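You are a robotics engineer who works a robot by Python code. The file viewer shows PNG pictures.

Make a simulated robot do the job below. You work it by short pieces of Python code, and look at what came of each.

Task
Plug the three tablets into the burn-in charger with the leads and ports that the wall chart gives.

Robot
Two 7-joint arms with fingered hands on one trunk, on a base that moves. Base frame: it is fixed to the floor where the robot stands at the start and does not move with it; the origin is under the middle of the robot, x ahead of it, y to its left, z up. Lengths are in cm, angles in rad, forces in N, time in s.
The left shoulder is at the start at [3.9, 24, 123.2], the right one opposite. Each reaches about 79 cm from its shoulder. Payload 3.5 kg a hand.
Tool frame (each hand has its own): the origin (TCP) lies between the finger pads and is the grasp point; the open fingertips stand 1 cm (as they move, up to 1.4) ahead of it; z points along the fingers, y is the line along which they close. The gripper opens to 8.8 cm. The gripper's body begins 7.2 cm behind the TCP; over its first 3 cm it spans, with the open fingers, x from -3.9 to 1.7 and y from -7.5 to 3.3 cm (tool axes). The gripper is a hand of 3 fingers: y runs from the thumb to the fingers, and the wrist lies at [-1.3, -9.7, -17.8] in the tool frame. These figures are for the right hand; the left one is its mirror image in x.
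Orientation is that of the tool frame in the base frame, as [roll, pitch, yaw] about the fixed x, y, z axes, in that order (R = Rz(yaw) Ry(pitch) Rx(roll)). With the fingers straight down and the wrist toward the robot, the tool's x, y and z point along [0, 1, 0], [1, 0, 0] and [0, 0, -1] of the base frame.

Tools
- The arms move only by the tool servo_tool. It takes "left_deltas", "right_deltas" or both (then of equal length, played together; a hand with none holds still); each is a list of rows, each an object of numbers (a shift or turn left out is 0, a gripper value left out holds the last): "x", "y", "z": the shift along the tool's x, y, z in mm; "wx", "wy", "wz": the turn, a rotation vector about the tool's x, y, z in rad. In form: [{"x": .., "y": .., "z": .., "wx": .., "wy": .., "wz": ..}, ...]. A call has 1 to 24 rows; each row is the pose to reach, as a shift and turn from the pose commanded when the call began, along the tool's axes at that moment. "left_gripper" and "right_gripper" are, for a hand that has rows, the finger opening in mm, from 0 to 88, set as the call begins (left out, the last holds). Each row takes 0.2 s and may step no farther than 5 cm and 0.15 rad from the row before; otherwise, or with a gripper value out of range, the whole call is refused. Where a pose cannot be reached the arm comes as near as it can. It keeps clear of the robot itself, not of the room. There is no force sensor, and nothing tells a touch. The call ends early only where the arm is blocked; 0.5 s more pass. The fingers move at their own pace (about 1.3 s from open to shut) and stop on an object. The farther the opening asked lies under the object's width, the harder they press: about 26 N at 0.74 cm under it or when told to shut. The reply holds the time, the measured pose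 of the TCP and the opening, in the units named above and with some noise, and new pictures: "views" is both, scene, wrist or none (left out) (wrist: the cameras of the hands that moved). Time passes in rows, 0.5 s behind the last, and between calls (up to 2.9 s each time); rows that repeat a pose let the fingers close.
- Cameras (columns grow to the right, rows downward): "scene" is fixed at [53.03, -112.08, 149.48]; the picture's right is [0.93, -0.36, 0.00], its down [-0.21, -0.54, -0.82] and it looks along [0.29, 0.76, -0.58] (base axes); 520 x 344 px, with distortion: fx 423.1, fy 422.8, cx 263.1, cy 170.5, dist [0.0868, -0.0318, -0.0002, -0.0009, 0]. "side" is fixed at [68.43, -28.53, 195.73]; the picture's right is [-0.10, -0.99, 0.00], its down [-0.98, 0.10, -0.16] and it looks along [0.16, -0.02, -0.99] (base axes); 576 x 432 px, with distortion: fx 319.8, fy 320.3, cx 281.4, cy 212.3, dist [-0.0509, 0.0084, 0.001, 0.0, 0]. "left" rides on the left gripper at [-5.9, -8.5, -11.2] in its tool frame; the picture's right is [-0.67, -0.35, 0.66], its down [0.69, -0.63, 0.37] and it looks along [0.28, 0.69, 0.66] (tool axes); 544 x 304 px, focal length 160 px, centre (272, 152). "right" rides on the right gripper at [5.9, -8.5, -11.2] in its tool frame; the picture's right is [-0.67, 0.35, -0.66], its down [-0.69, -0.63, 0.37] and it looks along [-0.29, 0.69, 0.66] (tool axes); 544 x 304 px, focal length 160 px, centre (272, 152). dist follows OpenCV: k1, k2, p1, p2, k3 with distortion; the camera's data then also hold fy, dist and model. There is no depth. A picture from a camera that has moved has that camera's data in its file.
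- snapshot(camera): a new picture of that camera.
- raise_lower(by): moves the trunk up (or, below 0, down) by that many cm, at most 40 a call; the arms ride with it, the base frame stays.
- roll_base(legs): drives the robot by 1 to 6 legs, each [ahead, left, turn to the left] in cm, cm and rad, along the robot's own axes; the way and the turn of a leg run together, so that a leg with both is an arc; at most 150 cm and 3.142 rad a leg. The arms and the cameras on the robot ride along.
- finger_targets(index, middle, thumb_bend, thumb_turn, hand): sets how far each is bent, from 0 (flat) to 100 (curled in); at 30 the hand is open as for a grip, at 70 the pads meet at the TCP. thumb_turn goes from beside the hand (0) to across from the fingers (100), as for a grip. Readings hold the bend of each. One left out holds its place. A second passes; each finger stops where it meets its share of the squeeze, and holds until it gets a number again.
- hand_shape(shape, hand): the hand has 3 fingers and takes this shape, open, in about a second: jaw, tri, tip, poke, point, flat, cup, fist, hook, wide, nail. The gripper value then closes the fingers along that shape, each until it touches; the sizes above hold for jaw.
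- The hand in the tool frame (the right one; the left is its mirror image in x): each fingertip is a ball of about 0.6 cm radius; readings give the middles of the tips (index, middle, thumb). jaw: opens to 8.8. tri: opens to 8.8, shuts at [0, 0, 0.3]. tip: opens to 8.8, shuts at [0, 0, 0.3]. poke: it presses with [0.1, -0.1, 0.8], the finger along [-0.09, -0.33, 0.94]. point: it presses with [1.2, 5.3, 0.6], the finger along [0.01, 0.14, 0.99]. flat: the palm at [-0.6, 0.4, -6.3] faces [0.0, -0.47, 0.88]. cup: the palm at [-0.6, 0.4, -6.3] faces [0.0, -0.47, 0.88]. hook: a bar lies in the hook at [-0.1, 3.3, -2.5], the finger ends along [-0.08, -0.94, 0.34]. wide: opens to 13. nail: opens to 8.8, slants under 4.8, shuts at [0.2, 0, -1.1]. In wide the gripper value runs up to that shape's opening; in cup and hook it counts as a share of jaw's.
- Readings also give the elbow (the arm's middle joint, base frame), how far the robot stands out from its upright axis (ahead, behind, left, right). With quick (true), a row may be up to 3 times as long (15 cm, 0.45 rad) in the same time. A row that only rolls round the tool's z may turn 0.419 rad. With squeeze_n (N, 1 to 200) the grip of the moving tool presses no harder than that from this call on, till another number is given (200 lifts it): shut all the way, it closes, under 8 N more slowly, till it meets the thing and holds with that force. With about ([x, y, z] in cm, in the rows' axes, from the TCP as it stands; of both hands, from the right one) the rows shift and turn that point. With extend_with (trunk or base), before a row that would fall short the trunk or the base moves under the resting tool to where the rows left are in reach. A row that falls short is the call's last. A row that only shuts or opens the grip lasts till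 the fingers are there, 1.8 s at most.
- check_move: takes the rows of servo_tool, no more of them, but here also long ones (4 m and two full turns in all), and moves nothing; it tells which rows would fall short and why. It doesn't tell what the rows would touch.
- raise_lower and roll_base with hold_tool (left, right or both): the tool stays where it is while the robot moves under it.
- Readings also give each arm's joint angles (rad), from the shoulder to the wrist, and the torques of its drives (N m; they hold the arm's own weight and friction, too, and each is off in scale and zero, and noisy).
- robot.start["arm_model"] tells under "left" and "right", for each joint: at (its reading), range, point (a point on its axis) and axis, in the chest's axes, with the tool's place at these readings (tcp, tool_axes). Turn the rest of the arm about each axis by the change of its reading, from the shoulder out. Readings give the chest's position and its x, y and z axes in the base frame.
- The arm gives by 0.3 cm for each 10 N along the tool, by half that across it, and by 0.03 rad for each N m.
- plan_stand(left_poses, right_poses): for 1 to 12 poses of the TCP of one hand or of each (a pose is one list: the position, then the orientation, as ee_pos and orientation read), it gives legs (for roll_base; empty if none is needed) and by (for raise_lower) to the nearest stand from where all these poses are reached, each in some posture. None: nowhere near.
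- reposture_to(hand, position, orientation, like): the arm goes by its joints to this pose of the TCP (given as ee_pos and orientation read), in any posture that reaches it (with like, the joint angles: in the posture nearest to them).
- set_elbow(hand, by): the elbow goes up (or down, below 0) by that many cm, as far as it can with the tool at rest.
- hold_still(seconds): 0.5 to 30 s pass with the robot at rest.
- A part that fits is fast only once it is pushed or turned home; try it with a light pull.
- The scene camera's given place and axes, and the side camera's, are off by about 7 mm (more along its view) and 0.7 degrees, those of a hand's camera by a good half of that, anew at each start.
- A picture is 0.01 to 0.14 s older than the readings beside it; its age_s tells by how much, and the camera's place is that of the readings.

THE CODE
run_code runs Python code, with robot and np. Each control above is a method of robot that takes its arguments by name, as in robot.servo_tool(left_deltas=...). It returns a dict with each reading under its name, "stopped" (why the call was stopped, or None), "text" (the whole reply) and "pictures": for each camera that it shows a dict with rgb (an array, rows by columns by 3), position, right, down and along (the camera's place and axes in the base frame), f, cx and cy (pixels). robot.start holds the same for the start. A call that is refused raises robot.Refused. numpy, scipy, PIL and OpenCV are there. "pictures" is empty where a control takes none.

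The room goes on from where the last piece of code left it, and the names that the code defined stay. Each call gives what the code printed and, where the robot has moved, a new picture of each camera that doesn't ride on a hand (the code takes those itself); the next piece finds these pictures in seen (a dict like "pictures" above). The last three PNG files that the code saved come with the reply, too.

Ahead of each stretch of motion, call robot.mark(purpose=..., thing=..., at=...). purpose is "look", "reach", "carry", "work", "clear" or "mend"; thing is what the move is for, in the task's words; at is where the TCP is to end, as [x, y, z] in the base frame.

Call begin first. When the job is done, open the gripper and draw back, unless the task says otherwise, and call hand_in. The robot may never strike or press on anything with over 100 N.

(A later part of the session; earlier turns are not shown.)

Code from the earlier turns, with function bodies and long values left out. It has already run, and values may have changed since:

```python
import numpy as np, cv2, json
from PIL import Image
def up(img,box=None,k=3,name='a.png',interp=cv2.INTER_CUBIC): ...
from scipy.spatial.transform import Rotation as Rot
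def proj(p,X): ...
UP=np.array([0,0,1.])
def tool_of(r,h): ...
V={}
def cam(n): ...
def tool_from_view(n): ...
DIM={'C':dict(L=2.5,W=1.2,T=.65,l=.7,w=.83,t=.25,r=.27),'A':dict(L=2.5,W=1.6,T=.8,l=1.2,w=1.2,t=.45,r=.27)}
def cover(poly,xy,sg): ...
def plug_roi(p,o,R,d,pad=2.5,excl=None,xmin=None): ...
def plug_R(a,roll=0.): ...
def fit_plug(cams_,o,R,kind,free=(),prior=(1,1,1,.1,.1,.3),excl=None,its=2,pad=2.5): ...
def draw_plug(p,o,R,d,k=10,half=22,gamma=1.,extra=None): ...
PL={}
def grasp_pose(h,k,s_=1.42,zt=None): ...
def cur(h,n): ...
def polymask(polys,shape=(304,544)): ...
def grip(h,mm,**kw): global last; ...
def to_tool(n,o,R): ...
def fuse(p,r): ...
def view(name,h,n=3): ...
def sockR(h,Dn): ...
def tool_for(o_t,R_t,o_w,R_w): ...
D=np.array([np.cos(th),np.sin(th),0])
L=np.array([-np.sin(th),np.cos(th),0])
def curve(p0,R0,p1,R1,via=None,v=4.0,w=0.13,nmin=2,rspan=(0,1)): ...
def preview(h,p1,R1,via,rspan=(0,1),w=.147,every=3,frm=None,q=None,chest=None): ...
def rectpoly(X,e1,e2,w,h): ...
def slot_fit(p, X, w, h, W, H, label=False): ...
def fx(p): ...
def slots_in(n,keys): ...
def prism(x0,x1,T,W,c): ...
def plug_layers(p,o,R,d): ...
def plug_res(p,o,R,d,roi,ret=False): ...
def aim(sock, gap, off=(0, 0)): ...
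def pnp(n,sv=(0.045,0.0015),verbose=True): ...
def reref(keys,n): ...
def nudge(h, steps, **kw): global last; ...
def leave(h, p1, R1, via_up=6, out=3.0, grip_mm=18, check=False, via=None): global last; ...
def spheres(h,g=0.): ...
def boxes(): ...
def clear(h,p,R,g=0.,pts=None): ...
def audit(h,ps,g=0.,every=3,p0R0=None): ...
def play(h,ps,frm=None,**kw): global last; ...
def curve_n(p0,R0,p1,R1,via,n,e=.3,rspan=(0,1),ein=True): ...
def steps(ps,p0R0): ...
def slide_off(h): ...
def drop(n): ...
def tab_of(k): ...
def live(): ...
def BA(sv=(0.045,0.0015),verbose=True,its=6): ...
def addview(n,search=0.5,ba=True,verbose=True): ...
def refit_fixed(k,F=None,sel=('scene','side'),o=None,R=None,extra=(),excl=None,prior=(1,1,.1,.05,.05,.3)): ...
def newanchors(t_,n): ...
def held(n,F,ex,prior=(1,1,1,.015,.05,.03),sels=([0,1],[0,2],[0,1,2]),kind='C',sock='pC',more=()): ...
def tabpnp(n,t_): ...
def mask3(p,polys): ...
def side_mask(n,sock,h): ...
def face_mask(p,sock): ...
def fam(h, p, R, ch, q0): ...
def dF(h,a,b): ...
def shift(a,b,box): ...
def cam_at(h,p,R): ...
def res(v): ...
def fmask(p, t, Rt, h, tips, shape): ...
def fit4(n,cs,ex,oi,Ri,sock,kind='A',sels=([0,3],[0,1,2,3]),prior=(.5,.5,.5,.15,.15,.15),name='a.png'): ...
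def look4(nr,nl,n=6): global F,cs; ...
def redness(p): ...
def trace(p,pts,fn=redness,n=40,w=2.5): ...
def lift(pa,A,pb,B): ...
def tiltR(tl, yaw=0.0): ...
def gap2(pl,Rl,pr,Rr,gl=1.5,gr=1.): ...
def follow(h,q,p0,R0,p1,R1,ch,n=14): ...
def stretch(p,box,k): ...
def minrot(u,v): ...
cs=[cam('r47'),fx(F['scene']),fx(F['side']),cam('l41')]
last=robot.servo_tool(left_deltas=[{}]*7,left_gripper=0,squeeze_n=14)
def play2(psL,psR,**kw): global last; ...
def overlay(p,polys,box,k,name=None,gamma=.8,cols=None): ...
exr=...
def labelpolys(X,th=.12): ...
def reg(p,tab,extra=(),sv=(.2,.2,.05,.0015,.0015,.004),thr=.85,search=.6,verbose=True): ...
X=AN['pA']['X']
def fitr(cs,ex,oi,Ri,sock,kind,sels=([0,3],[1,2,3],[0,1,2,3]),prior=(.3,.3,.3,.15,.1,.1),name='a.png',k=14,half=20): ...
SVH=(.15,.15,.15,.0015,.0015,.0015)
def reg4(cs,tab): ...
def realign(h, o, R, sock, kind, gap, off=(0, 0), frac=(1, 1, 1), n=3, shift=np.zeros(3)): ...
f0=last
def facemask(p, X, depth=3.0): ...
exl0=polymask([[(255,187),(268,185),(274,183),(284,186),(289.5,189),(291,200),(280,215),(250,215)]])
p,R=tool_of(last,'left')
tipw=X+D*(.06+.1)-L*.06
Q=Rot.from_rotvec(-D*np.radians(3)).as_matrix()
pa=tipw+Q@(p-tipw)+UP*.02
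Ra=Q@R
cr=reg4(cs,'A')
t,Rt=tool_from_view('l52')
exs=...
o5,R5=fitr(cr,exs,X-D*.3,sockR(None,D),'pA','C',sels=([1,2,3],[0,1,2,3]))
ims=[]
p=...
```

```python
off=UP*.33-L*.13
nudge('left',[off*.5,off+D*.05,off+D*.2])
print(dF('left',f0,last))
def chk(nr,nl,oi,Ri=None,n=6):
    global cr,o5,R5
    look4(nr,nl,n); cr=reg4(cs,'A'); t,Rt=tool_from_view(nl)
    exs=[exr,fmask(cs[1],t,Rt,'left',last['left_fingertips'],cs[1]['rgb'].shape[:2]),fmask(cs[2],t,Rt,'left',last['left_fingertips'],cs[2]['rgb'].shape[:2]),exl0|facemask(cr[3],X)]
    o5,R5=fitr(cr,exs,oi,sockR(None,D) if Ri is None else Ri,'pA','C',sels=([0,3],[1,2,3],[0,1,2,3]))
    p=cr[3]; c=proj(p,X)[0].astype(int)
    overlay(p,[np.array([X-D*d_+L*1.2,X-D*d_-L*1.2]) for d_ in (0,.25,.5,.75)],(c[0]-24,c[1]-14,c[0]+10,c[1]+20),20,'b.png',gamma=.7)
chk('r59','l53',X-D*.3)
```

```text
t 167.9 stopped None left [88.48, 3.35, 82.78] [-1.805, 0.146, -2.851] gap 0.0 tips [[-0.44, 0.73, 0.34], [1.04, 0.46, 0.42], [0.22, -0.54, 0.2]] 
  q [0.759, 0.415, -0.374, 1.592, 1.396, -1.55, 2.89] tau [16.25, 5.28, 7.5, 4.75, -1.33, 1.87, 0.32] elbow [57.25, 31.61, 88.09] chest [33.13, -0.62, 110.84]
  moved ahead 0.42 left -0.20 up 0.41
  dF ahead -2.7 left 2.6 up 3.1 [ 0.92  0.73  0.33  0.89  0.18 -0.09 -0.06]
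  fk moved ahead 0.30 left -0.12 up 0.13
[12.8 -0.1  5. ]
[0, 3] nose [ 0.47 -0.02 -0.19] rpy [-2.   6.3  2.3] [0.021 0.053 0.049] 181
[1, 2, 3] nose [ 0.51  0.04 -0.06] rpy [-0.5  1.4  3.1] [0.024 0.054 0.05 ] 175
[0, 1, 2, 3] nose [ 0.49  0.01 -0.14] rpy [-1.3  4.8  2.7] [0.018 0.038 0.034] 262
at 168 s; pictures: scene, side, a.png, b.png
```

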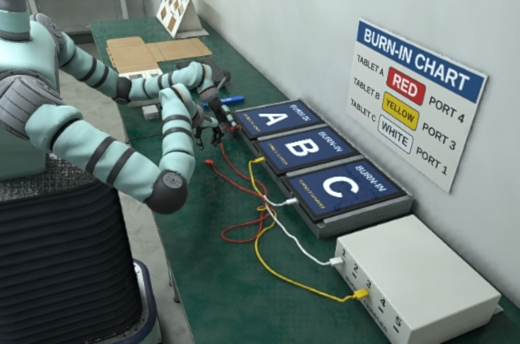

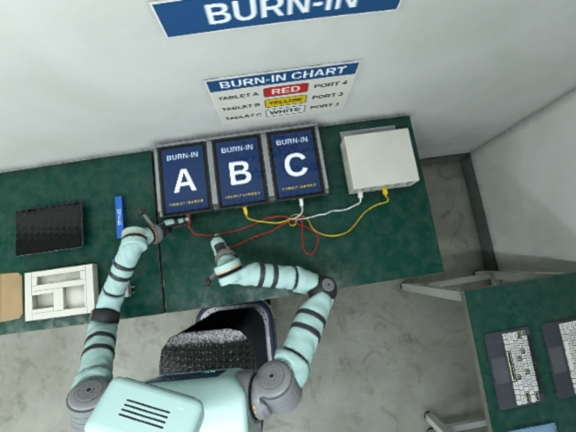

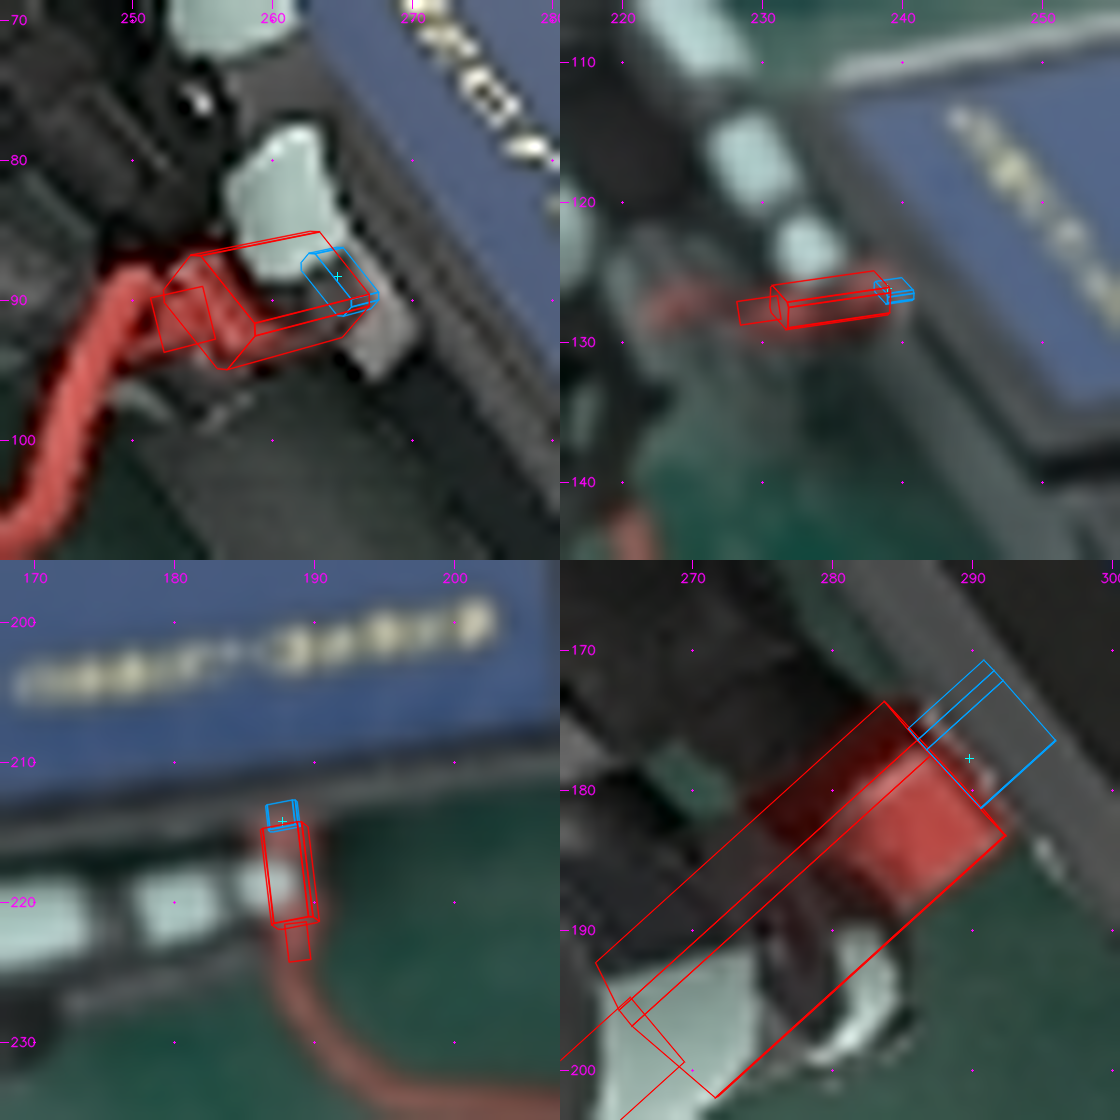

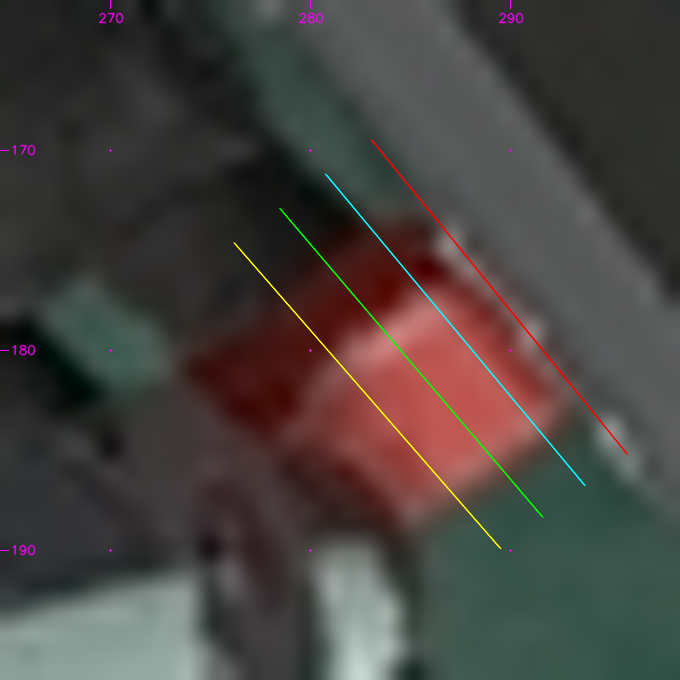

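```python
off=-UP*.05+L*.05
nudge('left',[off+D*.2,off+D*.4])
print(dF('left',f0,last))
chk('r60','l54',X-D*.05)
```

```text
t 168.4 stopped None left [88.53, 3.44, 82.6] [-1.804, 0.145, -2.852] gap 0.0 tips [[-0.44, 0.73, 0.34], [1.11, 0.66, 0.47], [0.27, -0.67, 0.18]] 
  q [0.766, 0.414, -0.374, 1.576, 1.4, -1.545, 2.88] tau [17.19, 6.1, 8.38, 3.5, -1.89, 2.15, 0.39] elbow [57.17, 31.06, 88.16] chest [32.99, -0.55, 111.04]
  moved ahead 0.05 left 0.09 up -0.18
  dF ahead 5.4 left -0.7 up -1.1 [ 0.94  0.82  0.88 -1.25 -0.56  0.28  0.07]
  fk moved ahead 0.19 left 0.08 up 0.22
[18.3 -0.8  3.8]
[0, 3] nose [ 0.53  0.   -0.14] rpy [-0.3  2.6  2.2] [0.021 0.039 0.035] 144
[1, 2, 3] nose [ 0.55 -0.01 -0.07] rpy [ 0.2 -1.2  1.6] [0.023 0.057 0.052] 165
[0, 1, 2, 3] nose [ 0.54 -0.   -0.13] rpy [-0.2  2.1  2. ] [0.019 0.034 0.03 ] 227
at 168 s; pictures: scene, side, a.png, b.png
```

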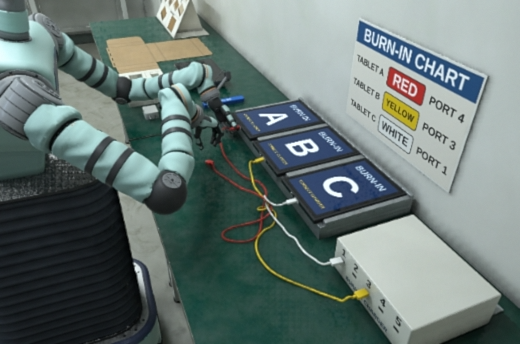

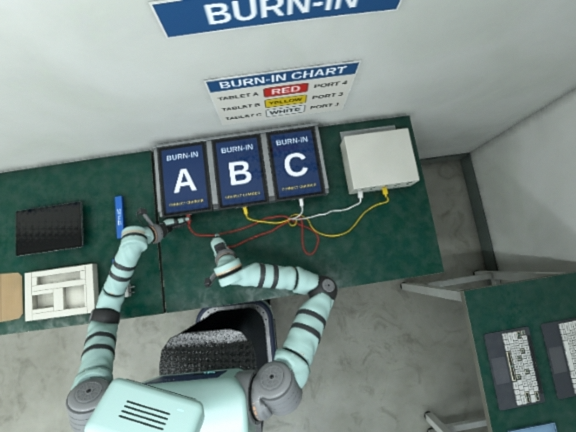

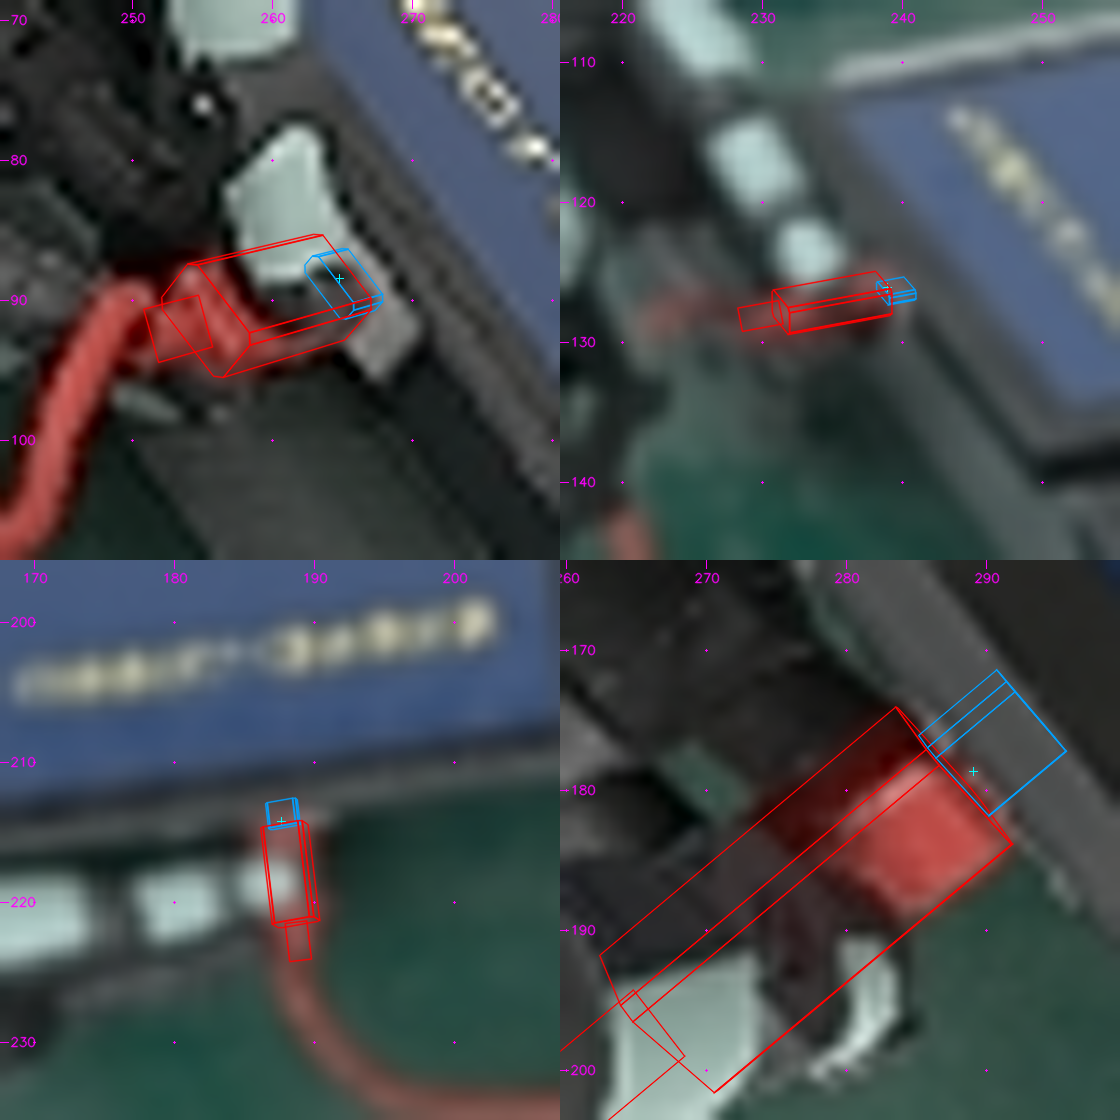

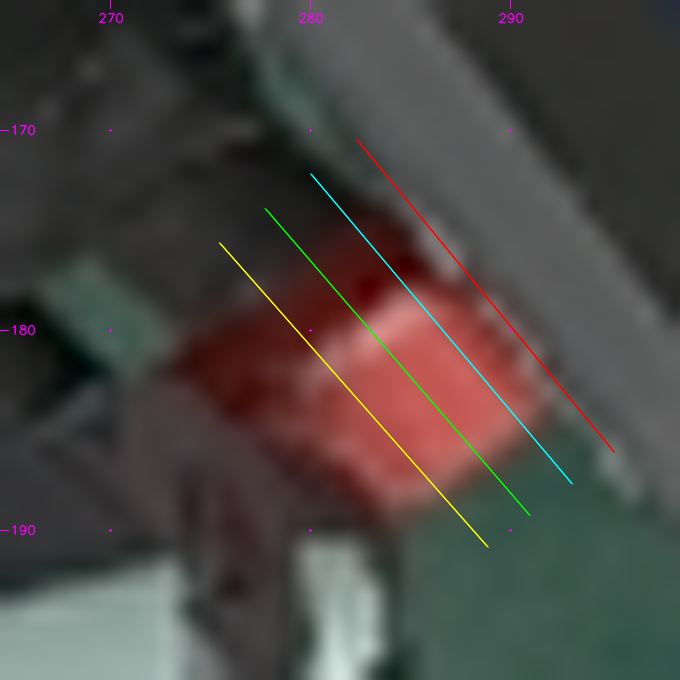

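```python
ims=[]
for nl in ('l6','l7','l12','l54'):
    p=reg(cam(nl),'A',sv=SVH,verbose=False); c=proj(p,X)[0].astype(int); print(nl,V[nl]['rd']['t'],V[nl]['rd']['left_ee_pos'],V[nl]['rd']['left_fingertips'],c)
    ims.append(overlay(p,[np.array([X-D*d_+L*1.2,X-D*d_-L*1.2]) for d_ in (0,.25,.5,.75)],(c[0]-18,c[1]-12,c[0]+10,c[1]+16),20,gamma=.7))
Image.fromarray(np.vstack([np.hstack(ims[:2]),np.hstack(ims[2:])])).save('b.png')
```

```text
Traceback (most recent call last):
  File "code184", line 3, in <module>
    p=reg(cam(nl),'A',sv=SVH,verbose=False); c=proj(p,X)[0].astype(int); print(nl,V[nl]['rd']['t'],V[nl]['rd']['left_ee_pos'],V[nl]['rd']['left_fingertips'],c)
  File "code175", line 12, in reg
    r=least_squares(f,np.zeros(6),loss='cauchy',x_scale=[.05]*3+[.002]*3)
  File "code175", line 11, in <lambda>
    f=lambda v:np.r_[(proj(cadj(p,v),Xs)-uvs).ravel()/.25,v/sv]
                      ~~~~^^^^^^^^^^^^^^
  File "code3", line 12, in proj
    c=(X-p['position'])@camR(p).T
       ~^~~~~~~~~~~~~~
ValueError: operands could not be broadcast together with shapes (1,0) (3,)
at 168 s; pictures: none, as the robot has not moved
```

```python
for n in V:
    if n[0] in 'lr' and 'rd' in V[n]:
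        h=V[n]['hand']; r=V[n]['rd']; print(n,r['t'],r[h+'_ee_pos'],r[h+'_finger_gap'],end=' | ')
```

```text
l0 0.0 [43.32, 8.08, 103.08] 8.76 | r0 0.0 [46.63, -30.21, 100.17] 8.73 | l2 7.6 [65.05, -17.11, 86.02] 8.76 | l3 9.1 [64.57, -18.01, 80.61] 2.44 | l4 9.8 [64.46, -18.23, 79.12] 2.34 | l5 11.6 [64.56, -18.25, 79.13] 0.17 | l6 16.8 [81.84, -37.32, 83.13] 0.16 | l7 18.2 [88.69, -37.38, 82.7] 0.01 | l12 28.1 [74.77, -18.86, 91.02] 2.12 | r2 31.6 [75.63, -24.2, 88.1] 8.74 | r3 34.3 [67.16, -10.32, 81.37] 2.35 | r4 35.3 [66.98, -9.66, 79.24] 2.35 | r5 37.0 [66.94, -9.77, 79.06] 0.01 | r6 42.3 [81.6, -18.12, 85.32] 0.01 | r7 44.1 [88.19, -17.78, 82.61] 0.01 | r8 45.3 [88.21, -17.79, 82.56] 0.01 | r13 55.8 [80.79, -1.82, 81.28] 2.06 | r14 56.7 [80.97, -1.66, 79.14] 2.08 | r15 58.2 [80.94, -1.68, 79.1] 0.15 | r16 62.9 [82.23, 2.54, 84.07] 0.14 | r17 64.1 [87.21, 2.63, 82.56] 0.14 | r22 74.2 [64.02, -12.32, 81.95] 2.4 | r23 75.3 [63.94, -12.11, 79.11] 2.37 | r24 76.6 [63.9, -12.14, 79.12] 0.26 | r25 84.1 [64.98, -37.7, 89.99] 0.18 | r26 86.7 [66.3, -62.18, 90.04] 0.18 | l13 86.7 [74.58, -15.96, 91.06] 2.12 | l14 89.2 [74.75, -31.97, 85.95] 2.78 | l15 90.5 [74.37, -33.12, 79.5] 2.13 | l16 91.3 [74.37, -33.11, 79.52] 0.79 | l17 93.7 [74.94, -34.94, 83.17] 0.14 | r27 93.7 [65.89, -61.12, 83.6] 0.14 | l18 98.3 [85.15, -59.13, 83.24] 0.14 | r28 98.3 [65.89, -61.15, 83.58] 0.14 | l19 101.0 [89.05, -59.31, 82.59] 0.11 | l20 102.7 [90.19, -58.91, 82.82] 0.1 | l21 103.9 [90.73, -59.01, 82.72] 0.12 | l22 105.3 [89.61, -59.33, 82.85] 1.49 | l23 108.3 [89.79, -59.46, 82.82] 0.19 | l24 110.0 [89.6, -59.25, 82.83] 0.18 | r29 110.0 [65.87, -61.14, 83.45] 0.18 | l25 110.5 [89.56, -59.15, 82.76] 0.19 | l26 112.8 [86.65, -48.12, 87.76] 2.01 | r30 112.8 [65.85, -61.13, 83.45] 0.18 | r31 114.9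 [82.92, -69.02, 83.29] 0.06 | l27 114.9 [86.68, -48.13, 87.74] 2.01 | r32 116.6 [89.51, -68.84, 82.87] 0.0 | l28 116.6 [86.67, -48.14, 87.75] 2.01 | r33 118.2 [89.49, -68.86, 82.86] 0.18 | l29 118.2 [86.67, -48.14, 87.75] 2.01 | r34 119.9 [90.64, -68.99, 82.72] 0.1 | l30 119.9 [86.55, -48.25, 87.82] 2.01 | r35 120.8 [90.88, -68.92, 82.69] 0.1 | l31 120.8 [86.55, -48.25, 87.83] 2.01 | r36 123.0 [89.73, -68.63, 82.7] 1.33 | l32 123.0 [86.56, -48.15, 87.75] 2.01 | r37 125.4 [90.19, -68.6, 82.59] 0.05 | l33 125.4 [86.38, -48.31, 87.84] 2.01 | r38 126.5 [89.99, -68.57, 82.61] 0.11 | l34 126.5 [86.64, -48.2, 87.65] 2.01 | r39 131.8 [78.02, -73.16, 90.02] 2.18 | l35 131.8 [83.05, -49.31, 87.75] 1.6 | r40 134.6 [77.27, -30.47, 89.99] 2.18 | l36 134.6 [82.66, -6.74, 87.79] 1.6 | r41 139.6 [85.72, -5.93, 82.91] 1.34 | l37 139.6 [83.75, 22.3, 86.38] 2.25 | r42 140.6 [87.29, -5.89, 79.59] 1.33 | r43 141.7 [87.31, -5.89, 79.58] 0.02 | r44 143.8 [83.7, -0.88, 82.91] 0.02 | l38 143.8 [83.75, 22.3, 86.37] 2.25 | r45 146.2 [82.53, 4.21, 83.9] 0.02 | l39 146.2 [83.73, 22.31, 86.4] 2.25 | r46 148.9 [81.34, 3.63, 89.14] 0.02 | l40 148.9 [82.18, 11.31, 85.87] 2.66 | r46b 148.9 [81.34, 3.63, 89.14] 0.02 | l40b 148.9 [82.18, 11.31, 85.87] 2.66 | r47 151.2 [80.68, 3.49, 89.06] 0.02 | l41 151.2 [81.03, 8.04, 84.09] 3.02 | r48 152.3 [80.69, 3.48, 89.08] 0.02 | l42 152.3 [81.5, 5.13, 84.12] 3.02 | r49 154.8 [80.68, 3.49, 89.07] 0.02 | l43 154.8 [81.5, 5.17, 84.11] 0.33 | r50 154.8 [80.68, 3.49, 89.07] 0.02 | l44 154.8 [81.5, 5.17, 84.11] 0.33 | r51 158.8 [76.62, -7.92, 85.07] 2.65 | l45 158.8 [85.81, 2.94, 82.5] 0.31 | r52 160.0 [76.62, -7.91, 85.04] 2.65 | l46 160.0 [86.82, 3.27, 82.54] 0.29 | r53 161.3 [76.54, -7.9, 85.15] 2.65 | l47 161.3 [87.76, 3.27, 82.67] 0.34 | r54 162.1 [76.57, -7.9, 85.14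] 2.65 | l48 162.1 [87.43, 3.23, 82.71] 0.26 | r55 162.8 [76.59, -7.9, 85.12] 2.65 | l49 162.8 [87.32, 3.35, 82.66] 0.09 | r56 164.7 [76.59, -7.91, 85.12] 2.65 | l50 164.7 [87.29, 3.42, 82.72] 0.0 | r57 166.0 [76.54, -7.91, 85.15] 2.65 | l51 166.0 [87.76, 3.45, 82.7] 0.0 | r58 167.0 [76.56, -7.8, 85.21] 2.65 | l52 167.0 [88.05, 3.53, 82.37] 0.0 | r59 167.9 [76.41, -7.86, 85.13] 2.65 | l53 167.9 [88.48, 3.35, 82.78] 0.0 | r60 168.4 [76.4, -7.85, 85.21] 2.65 | l54 168.4 [88.53, 3.44, 82.6] 0.0 |
at 168 s; pictures: none, as the robot has not moved
```

```python
nudge('left',[D*.15-L*.02,D*.32-L*.04])
print(dF('left',f0,last))
chk('r61','l55',X-D*.05)
```

```text
t 169.1 stopped None left [88.68, 3.36, 82.69] [-1.804, 0.144, -2.852] gap 0.0 tips [[-0.44, 0.73, 0.34], [1.11, 0.66, 0.47], [0.5, -0.5, 0.0]] 
  q [0.773, 0.412, -0.374, 1.56, 1.403, -1.543, 2.871] tau [17.95, 6.3, 8.84, 2.85, -2.24, 2.38, 0.47] elbow [57.73, 31.33, 88.65] chest [32.94, -0.54, 111.04]
  moved ahead 0.15 left -0.09 up 0.09
  dF ahead 3.8 left -1.1 up -0.8 [ 0.76  0.2   0.46 -0.65 -0.35  0.23  0.08]
  fk moved ahead 0.21 left 0.02 up -0.09
[22.2 -2.   2.8]
[0, 3] nose [ 0.51 -0.06 -0.15] rpy [-1.4  1.3  0.9] [0.02  0.039 0.036] 128
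[1, 2, 3] nose [ 0.55  0.02 -0.03] rpy [ 1.8 -4.1  2. ] [0.022 0.057 0.05 ] 134
[0, 1, 2, 3] nose [ 0.52 -0.05 -0.12] rpy [-0.2 -0.5  0.6] [0.019 0.035 0.031] 222
at 169 s; pictures: scene, side, a.png, b.png
```

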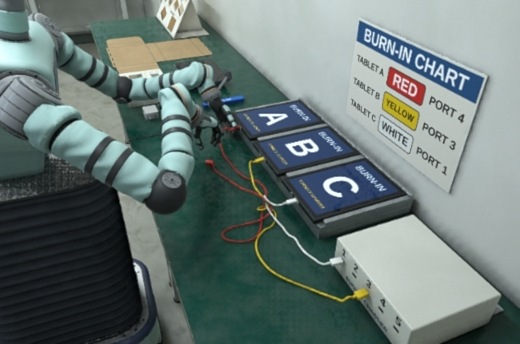

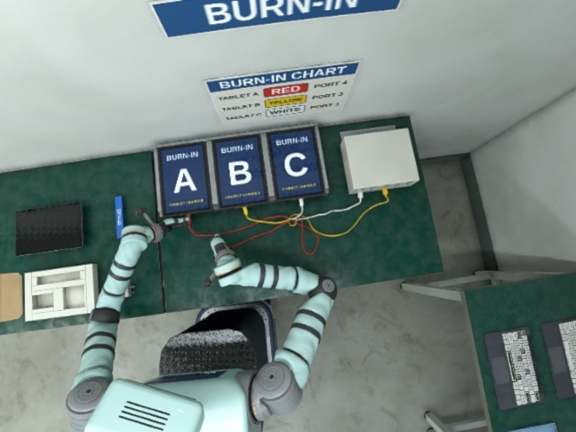

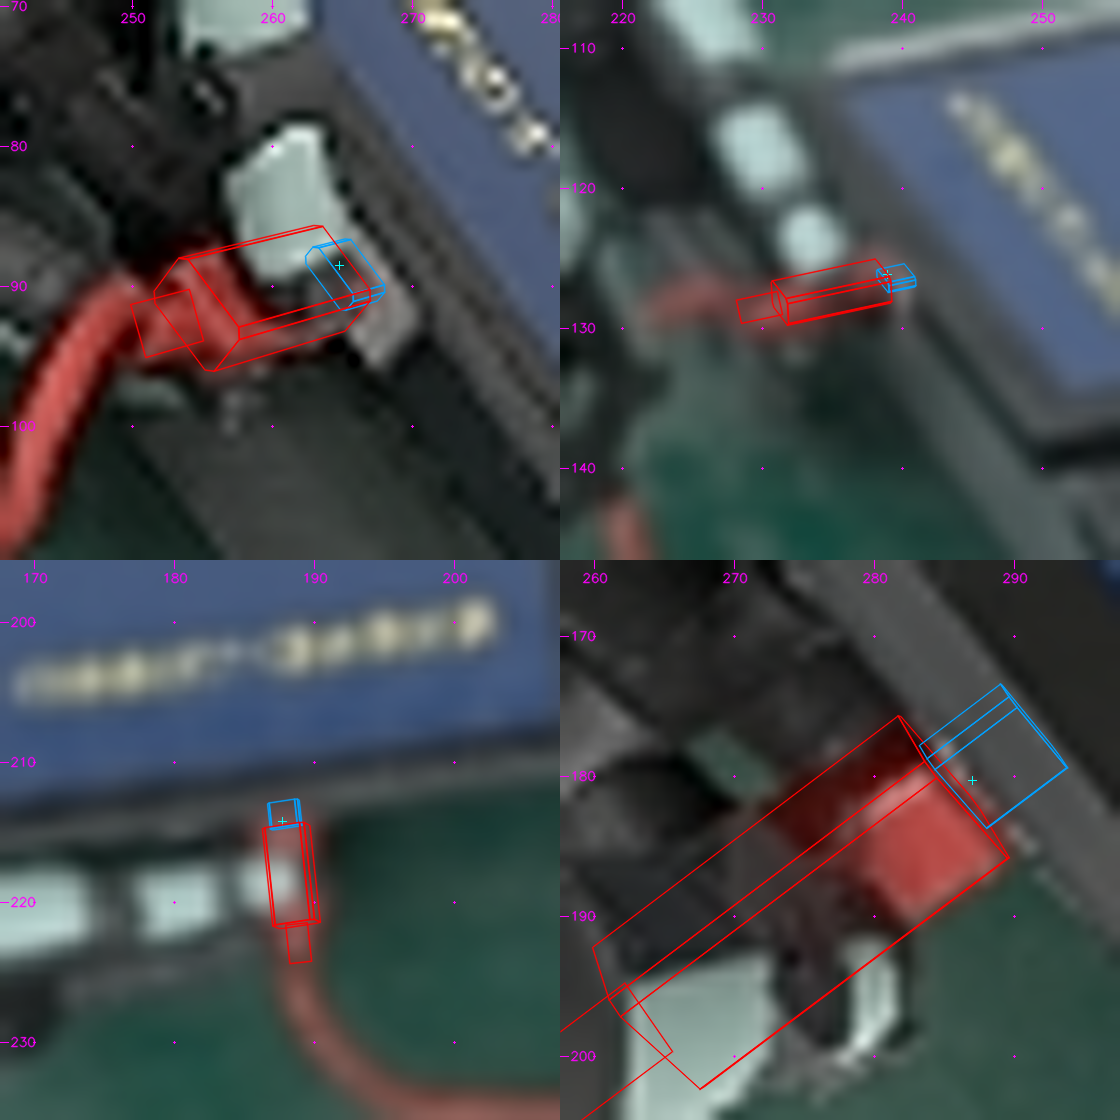

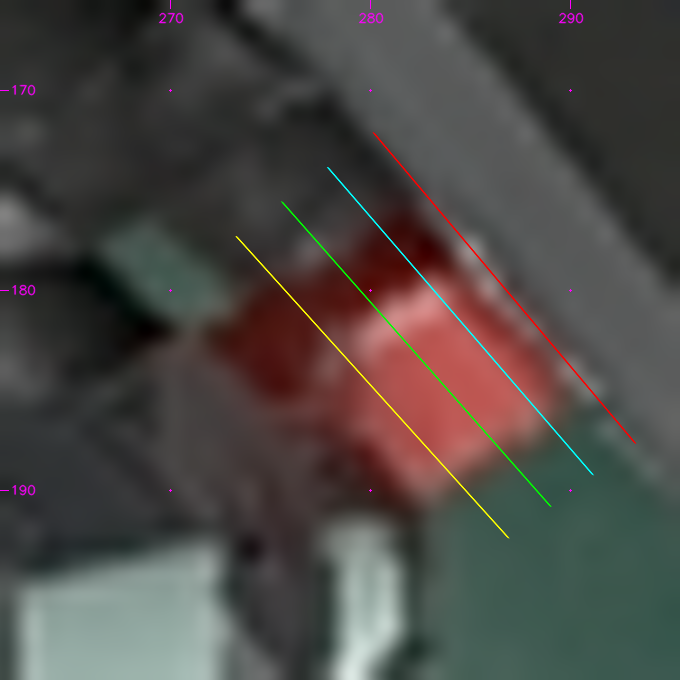

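```python
nudge('left',[-D*.4,-D*.8,-D*1.1-UP*.03,-D*1.3-UP*.05])
print(dF('left',f0,last))
chk('r62','l56',X-D*.1)
```

```text
t 170.0 stopped None left [88.38, 3.46, 82.74] [-1.802, 0.148, -2.85] gap 0.0 tips [[-0.51, 0.68, 0.43], [1.11, 0.66, 0.47], [0.17, -0.56, 0.13]] 
  q [0.754, 0.419, -0.375, 1.604, 1.393, -1.545, 2.894] tau [10.88, 2.47, 2.88, 5.55, 0.57, 0.38, -0.08] elbow [57.26, 31.79, 88.07] chest [33.39, -0.73, 110.92]
  moved ahead -0.30 left 0.11 up 0.05
  dF ahead -26.1 left 2.2 up -1.2 [-7.07 -3.83 -5.96  2.7   2.81 -2.   -0.55]
  fk moved ahead -0.32 left -0.18 up -0.03
[-4.1  0.2  2. ]
[0, 3] nose [ 0.5  -0.03 -0.17] rpy [-1.7  4.6  1.8] [0.019 0.044 0.038] 158
[1, 2, 3] nose [ 0.52  0.01 -0.09] rpy [-0.7  1.   3. ] [0.024 0.054 0.051] 185
[0, 1, 2, 3] nose [ 0.51 -0.04 -0.12] rpy [-0.6  1.9  0.8] [0.022 0.038 0.034] 249
at 170 s; pictures: scene, side, a.png, b.png
```

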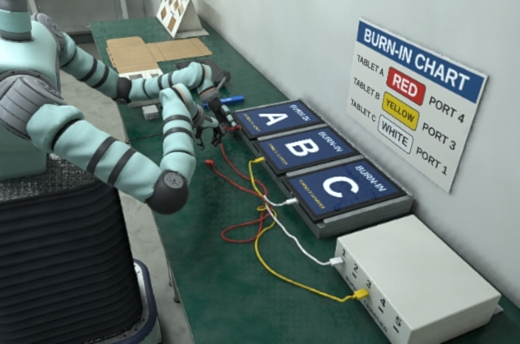

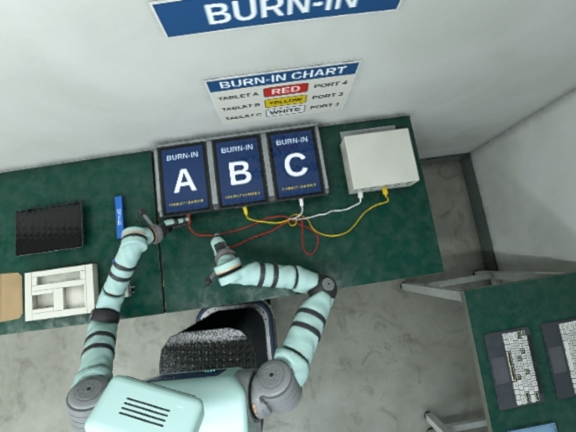

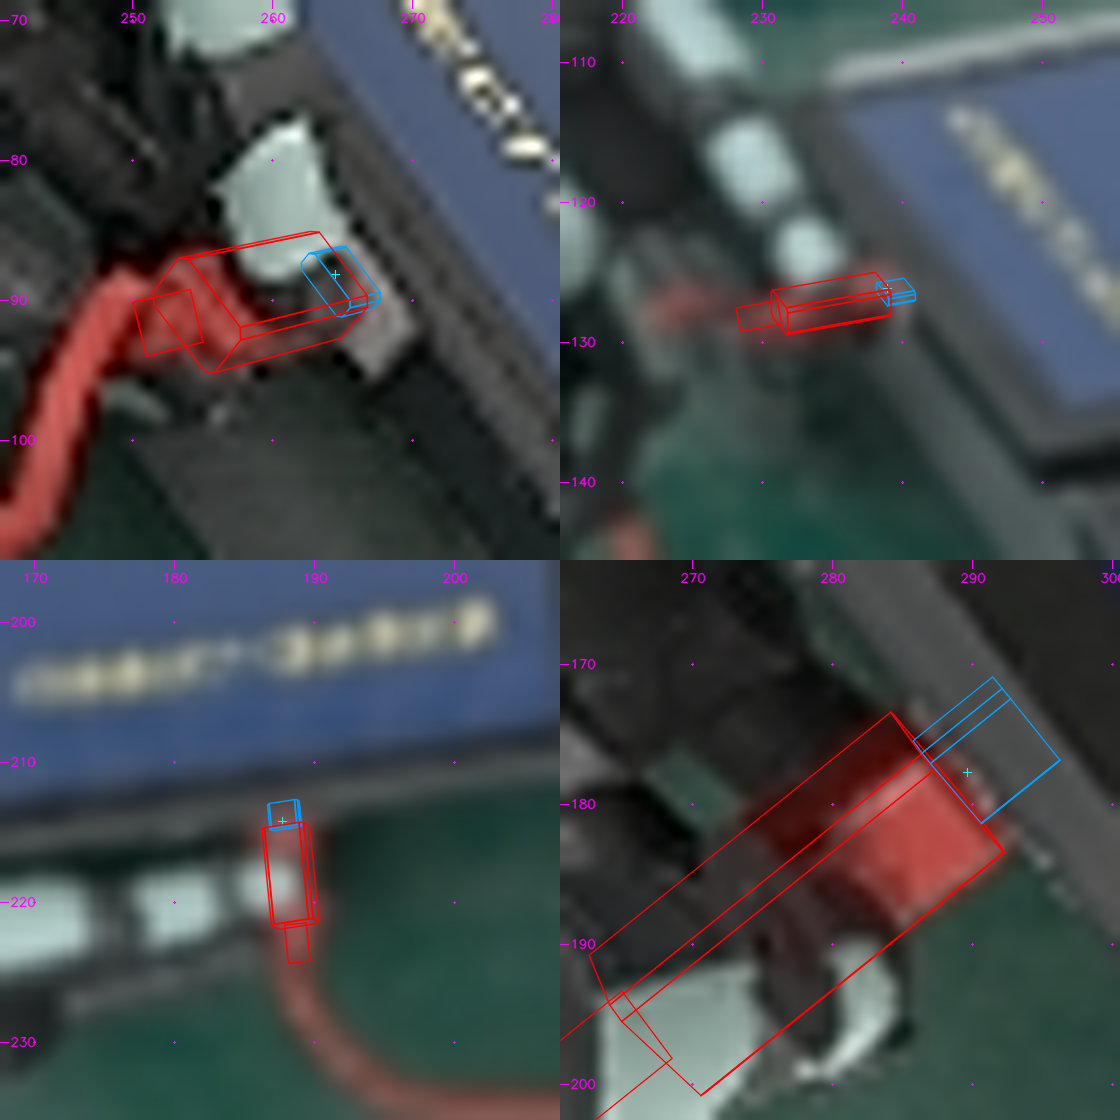

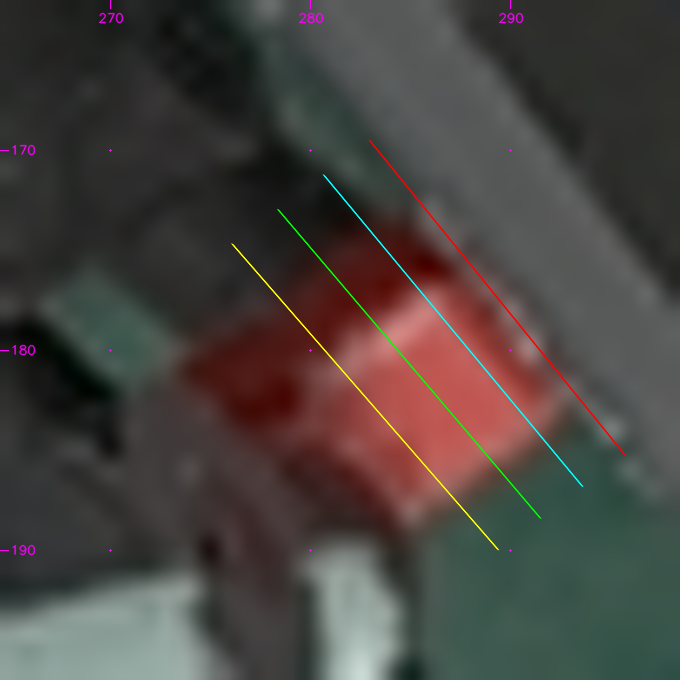

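```python
oA,RA,dA=PL['rA']
ims=[draw_plug(p,oA,RA,DIM['A'],12,24,gamma=.8) for p in cr]
Image.fromarray(np.vstack([np.hstack(ims[:2]),np.hstack(ims[2:])])).save('a.png')
up(np.vstack([V['l56']['rgb'],V['r62']['rgb']]),None,2,'b.png')
```

```text
at 170 s; pictures: a.png, b.png
```

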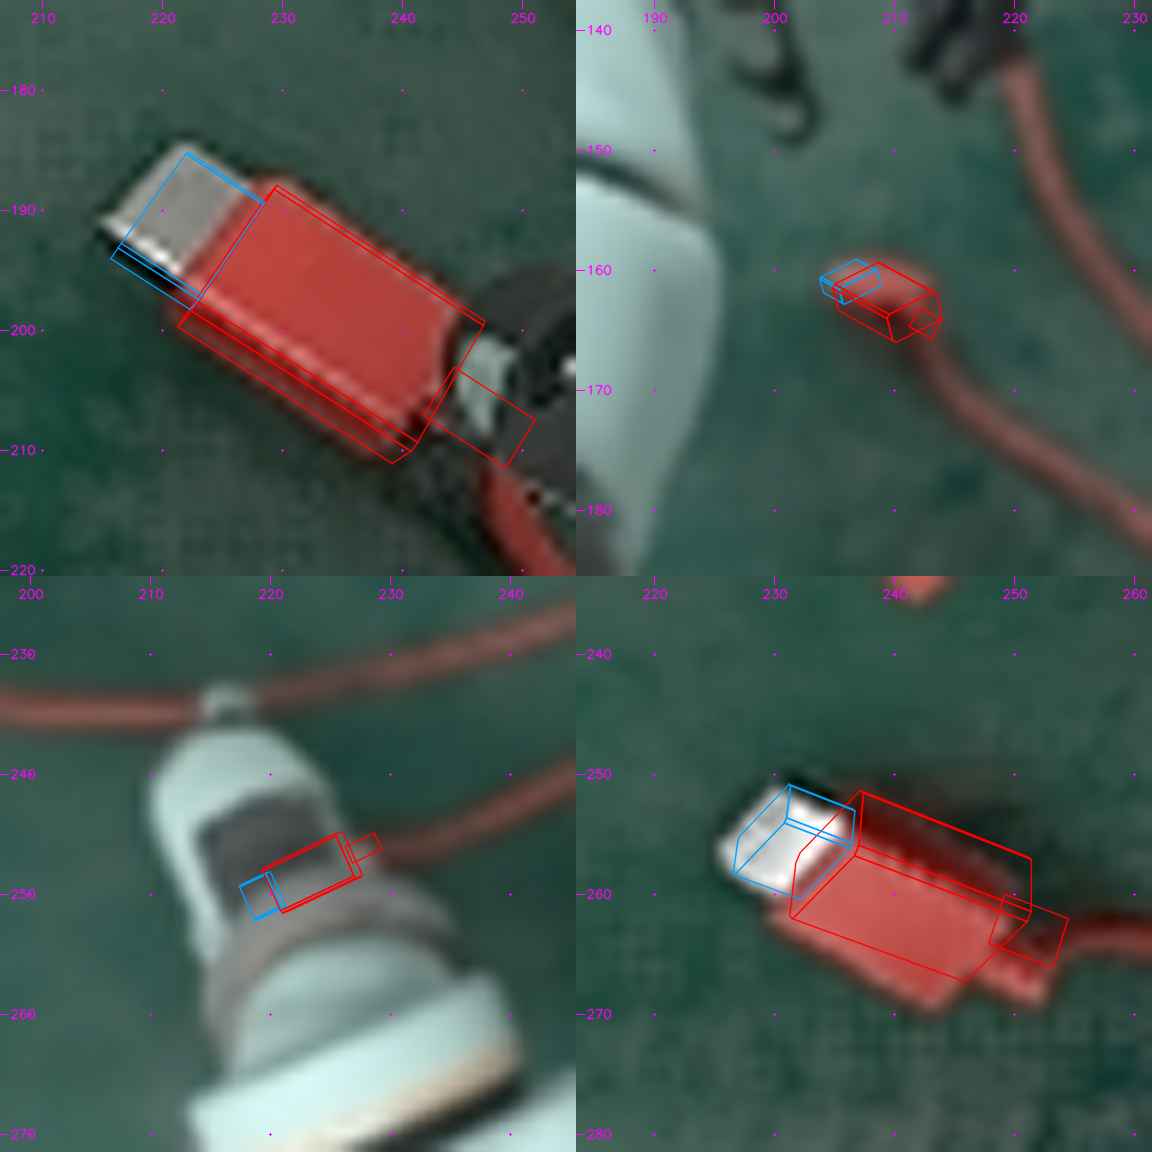

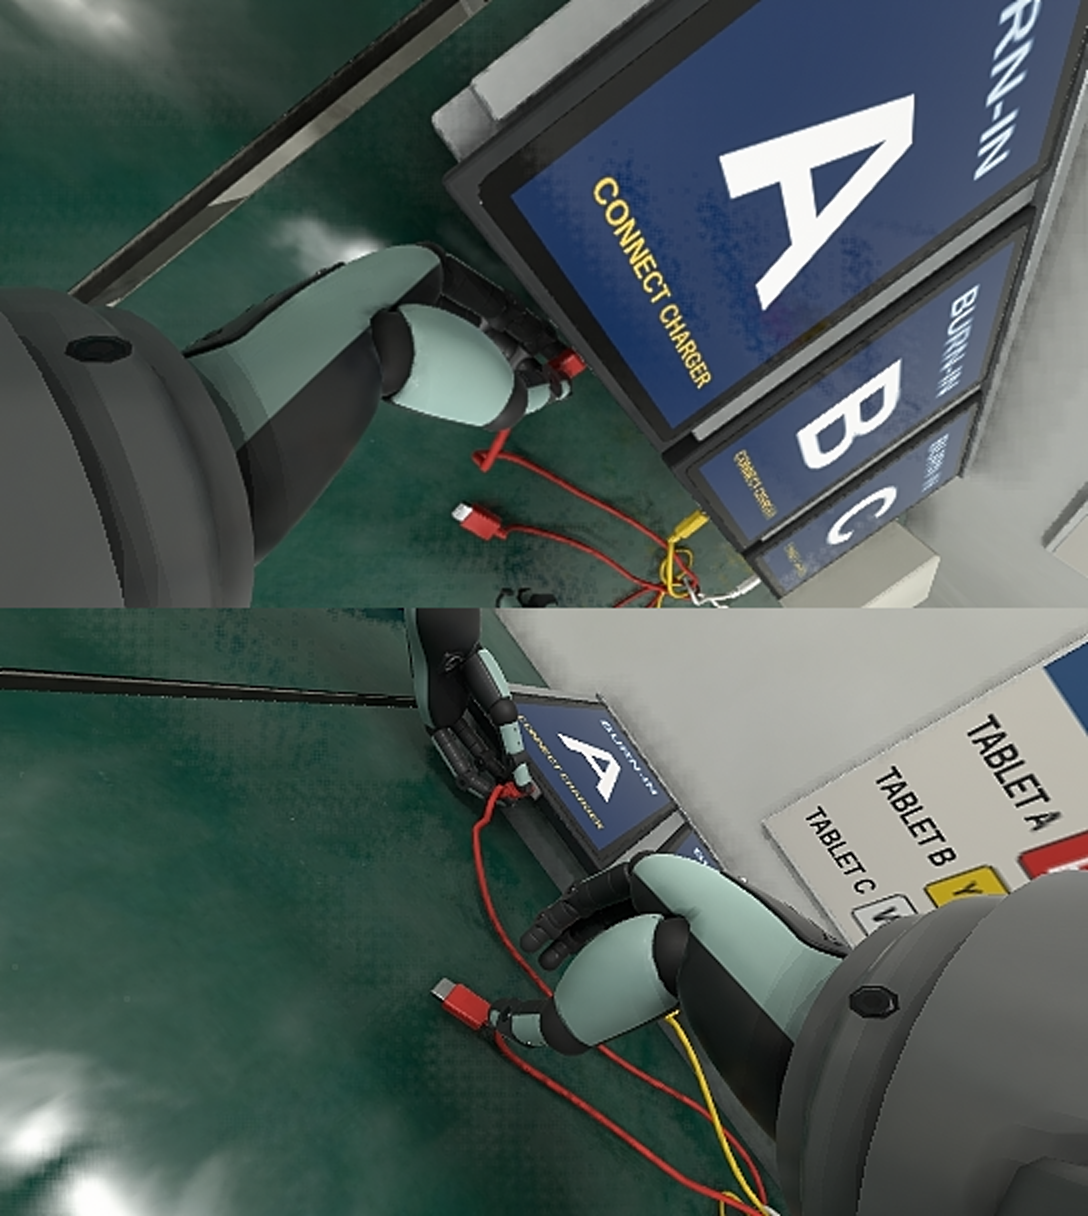

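```python
ex_r=polymask([[(241,209),(243,200),(246,195),(260,192),(262,225),(240,222)]])
for sel,ex in (([0,3],[ex_r,None]),([0,1,3],[ex_r,None,None])):
    o,R,d,sd,c=fit_plug([cs[i] for i in sel],oA,RA,'A',prior=(.5,.5,.5,.2,.2,.2),excl=ex,its=4,pad=2.2)
    a=R[:,0]; print(o.round(2),'az %.1f pitch %.1f roll %.1f'%(np.degrees(np.arctan2(a[1],a[0])),np.degrees(np.arcsin(a[2])),np.degrees(np.arcsin(R[2,2]))),R[:,1].round(2),sd.round(3),round(c))
ims=[draw_plug(p,o,R,DIM['A'],12,24,gamma=.8) for p in cs]
Image.fromarray(np.vstack([np.hstack(ims[:2]),np.hstack(ims[2:])])).save('a.png')
PL['rA']=(o,R,DIM['A'])
print('rear z',(o-R[:,0]*2.53)[2])
```

```text
[76.2  -6.67 78.53] az 104.9 pitch -15.5 roll -6.9 [0.05 0.29 0.96] [0.009 0.008 0.007 0.014 0.004 0.007] 640
[76.2  -6.67 78.53] az 104.9 pitch -15.4 roll -6.8 [0.05 0.29 0.96] [0.009 0.008 0.007 0.013 0.004 0.007] 675
rear z 79.20129403608773
at 170 s; pictures: a.png
```

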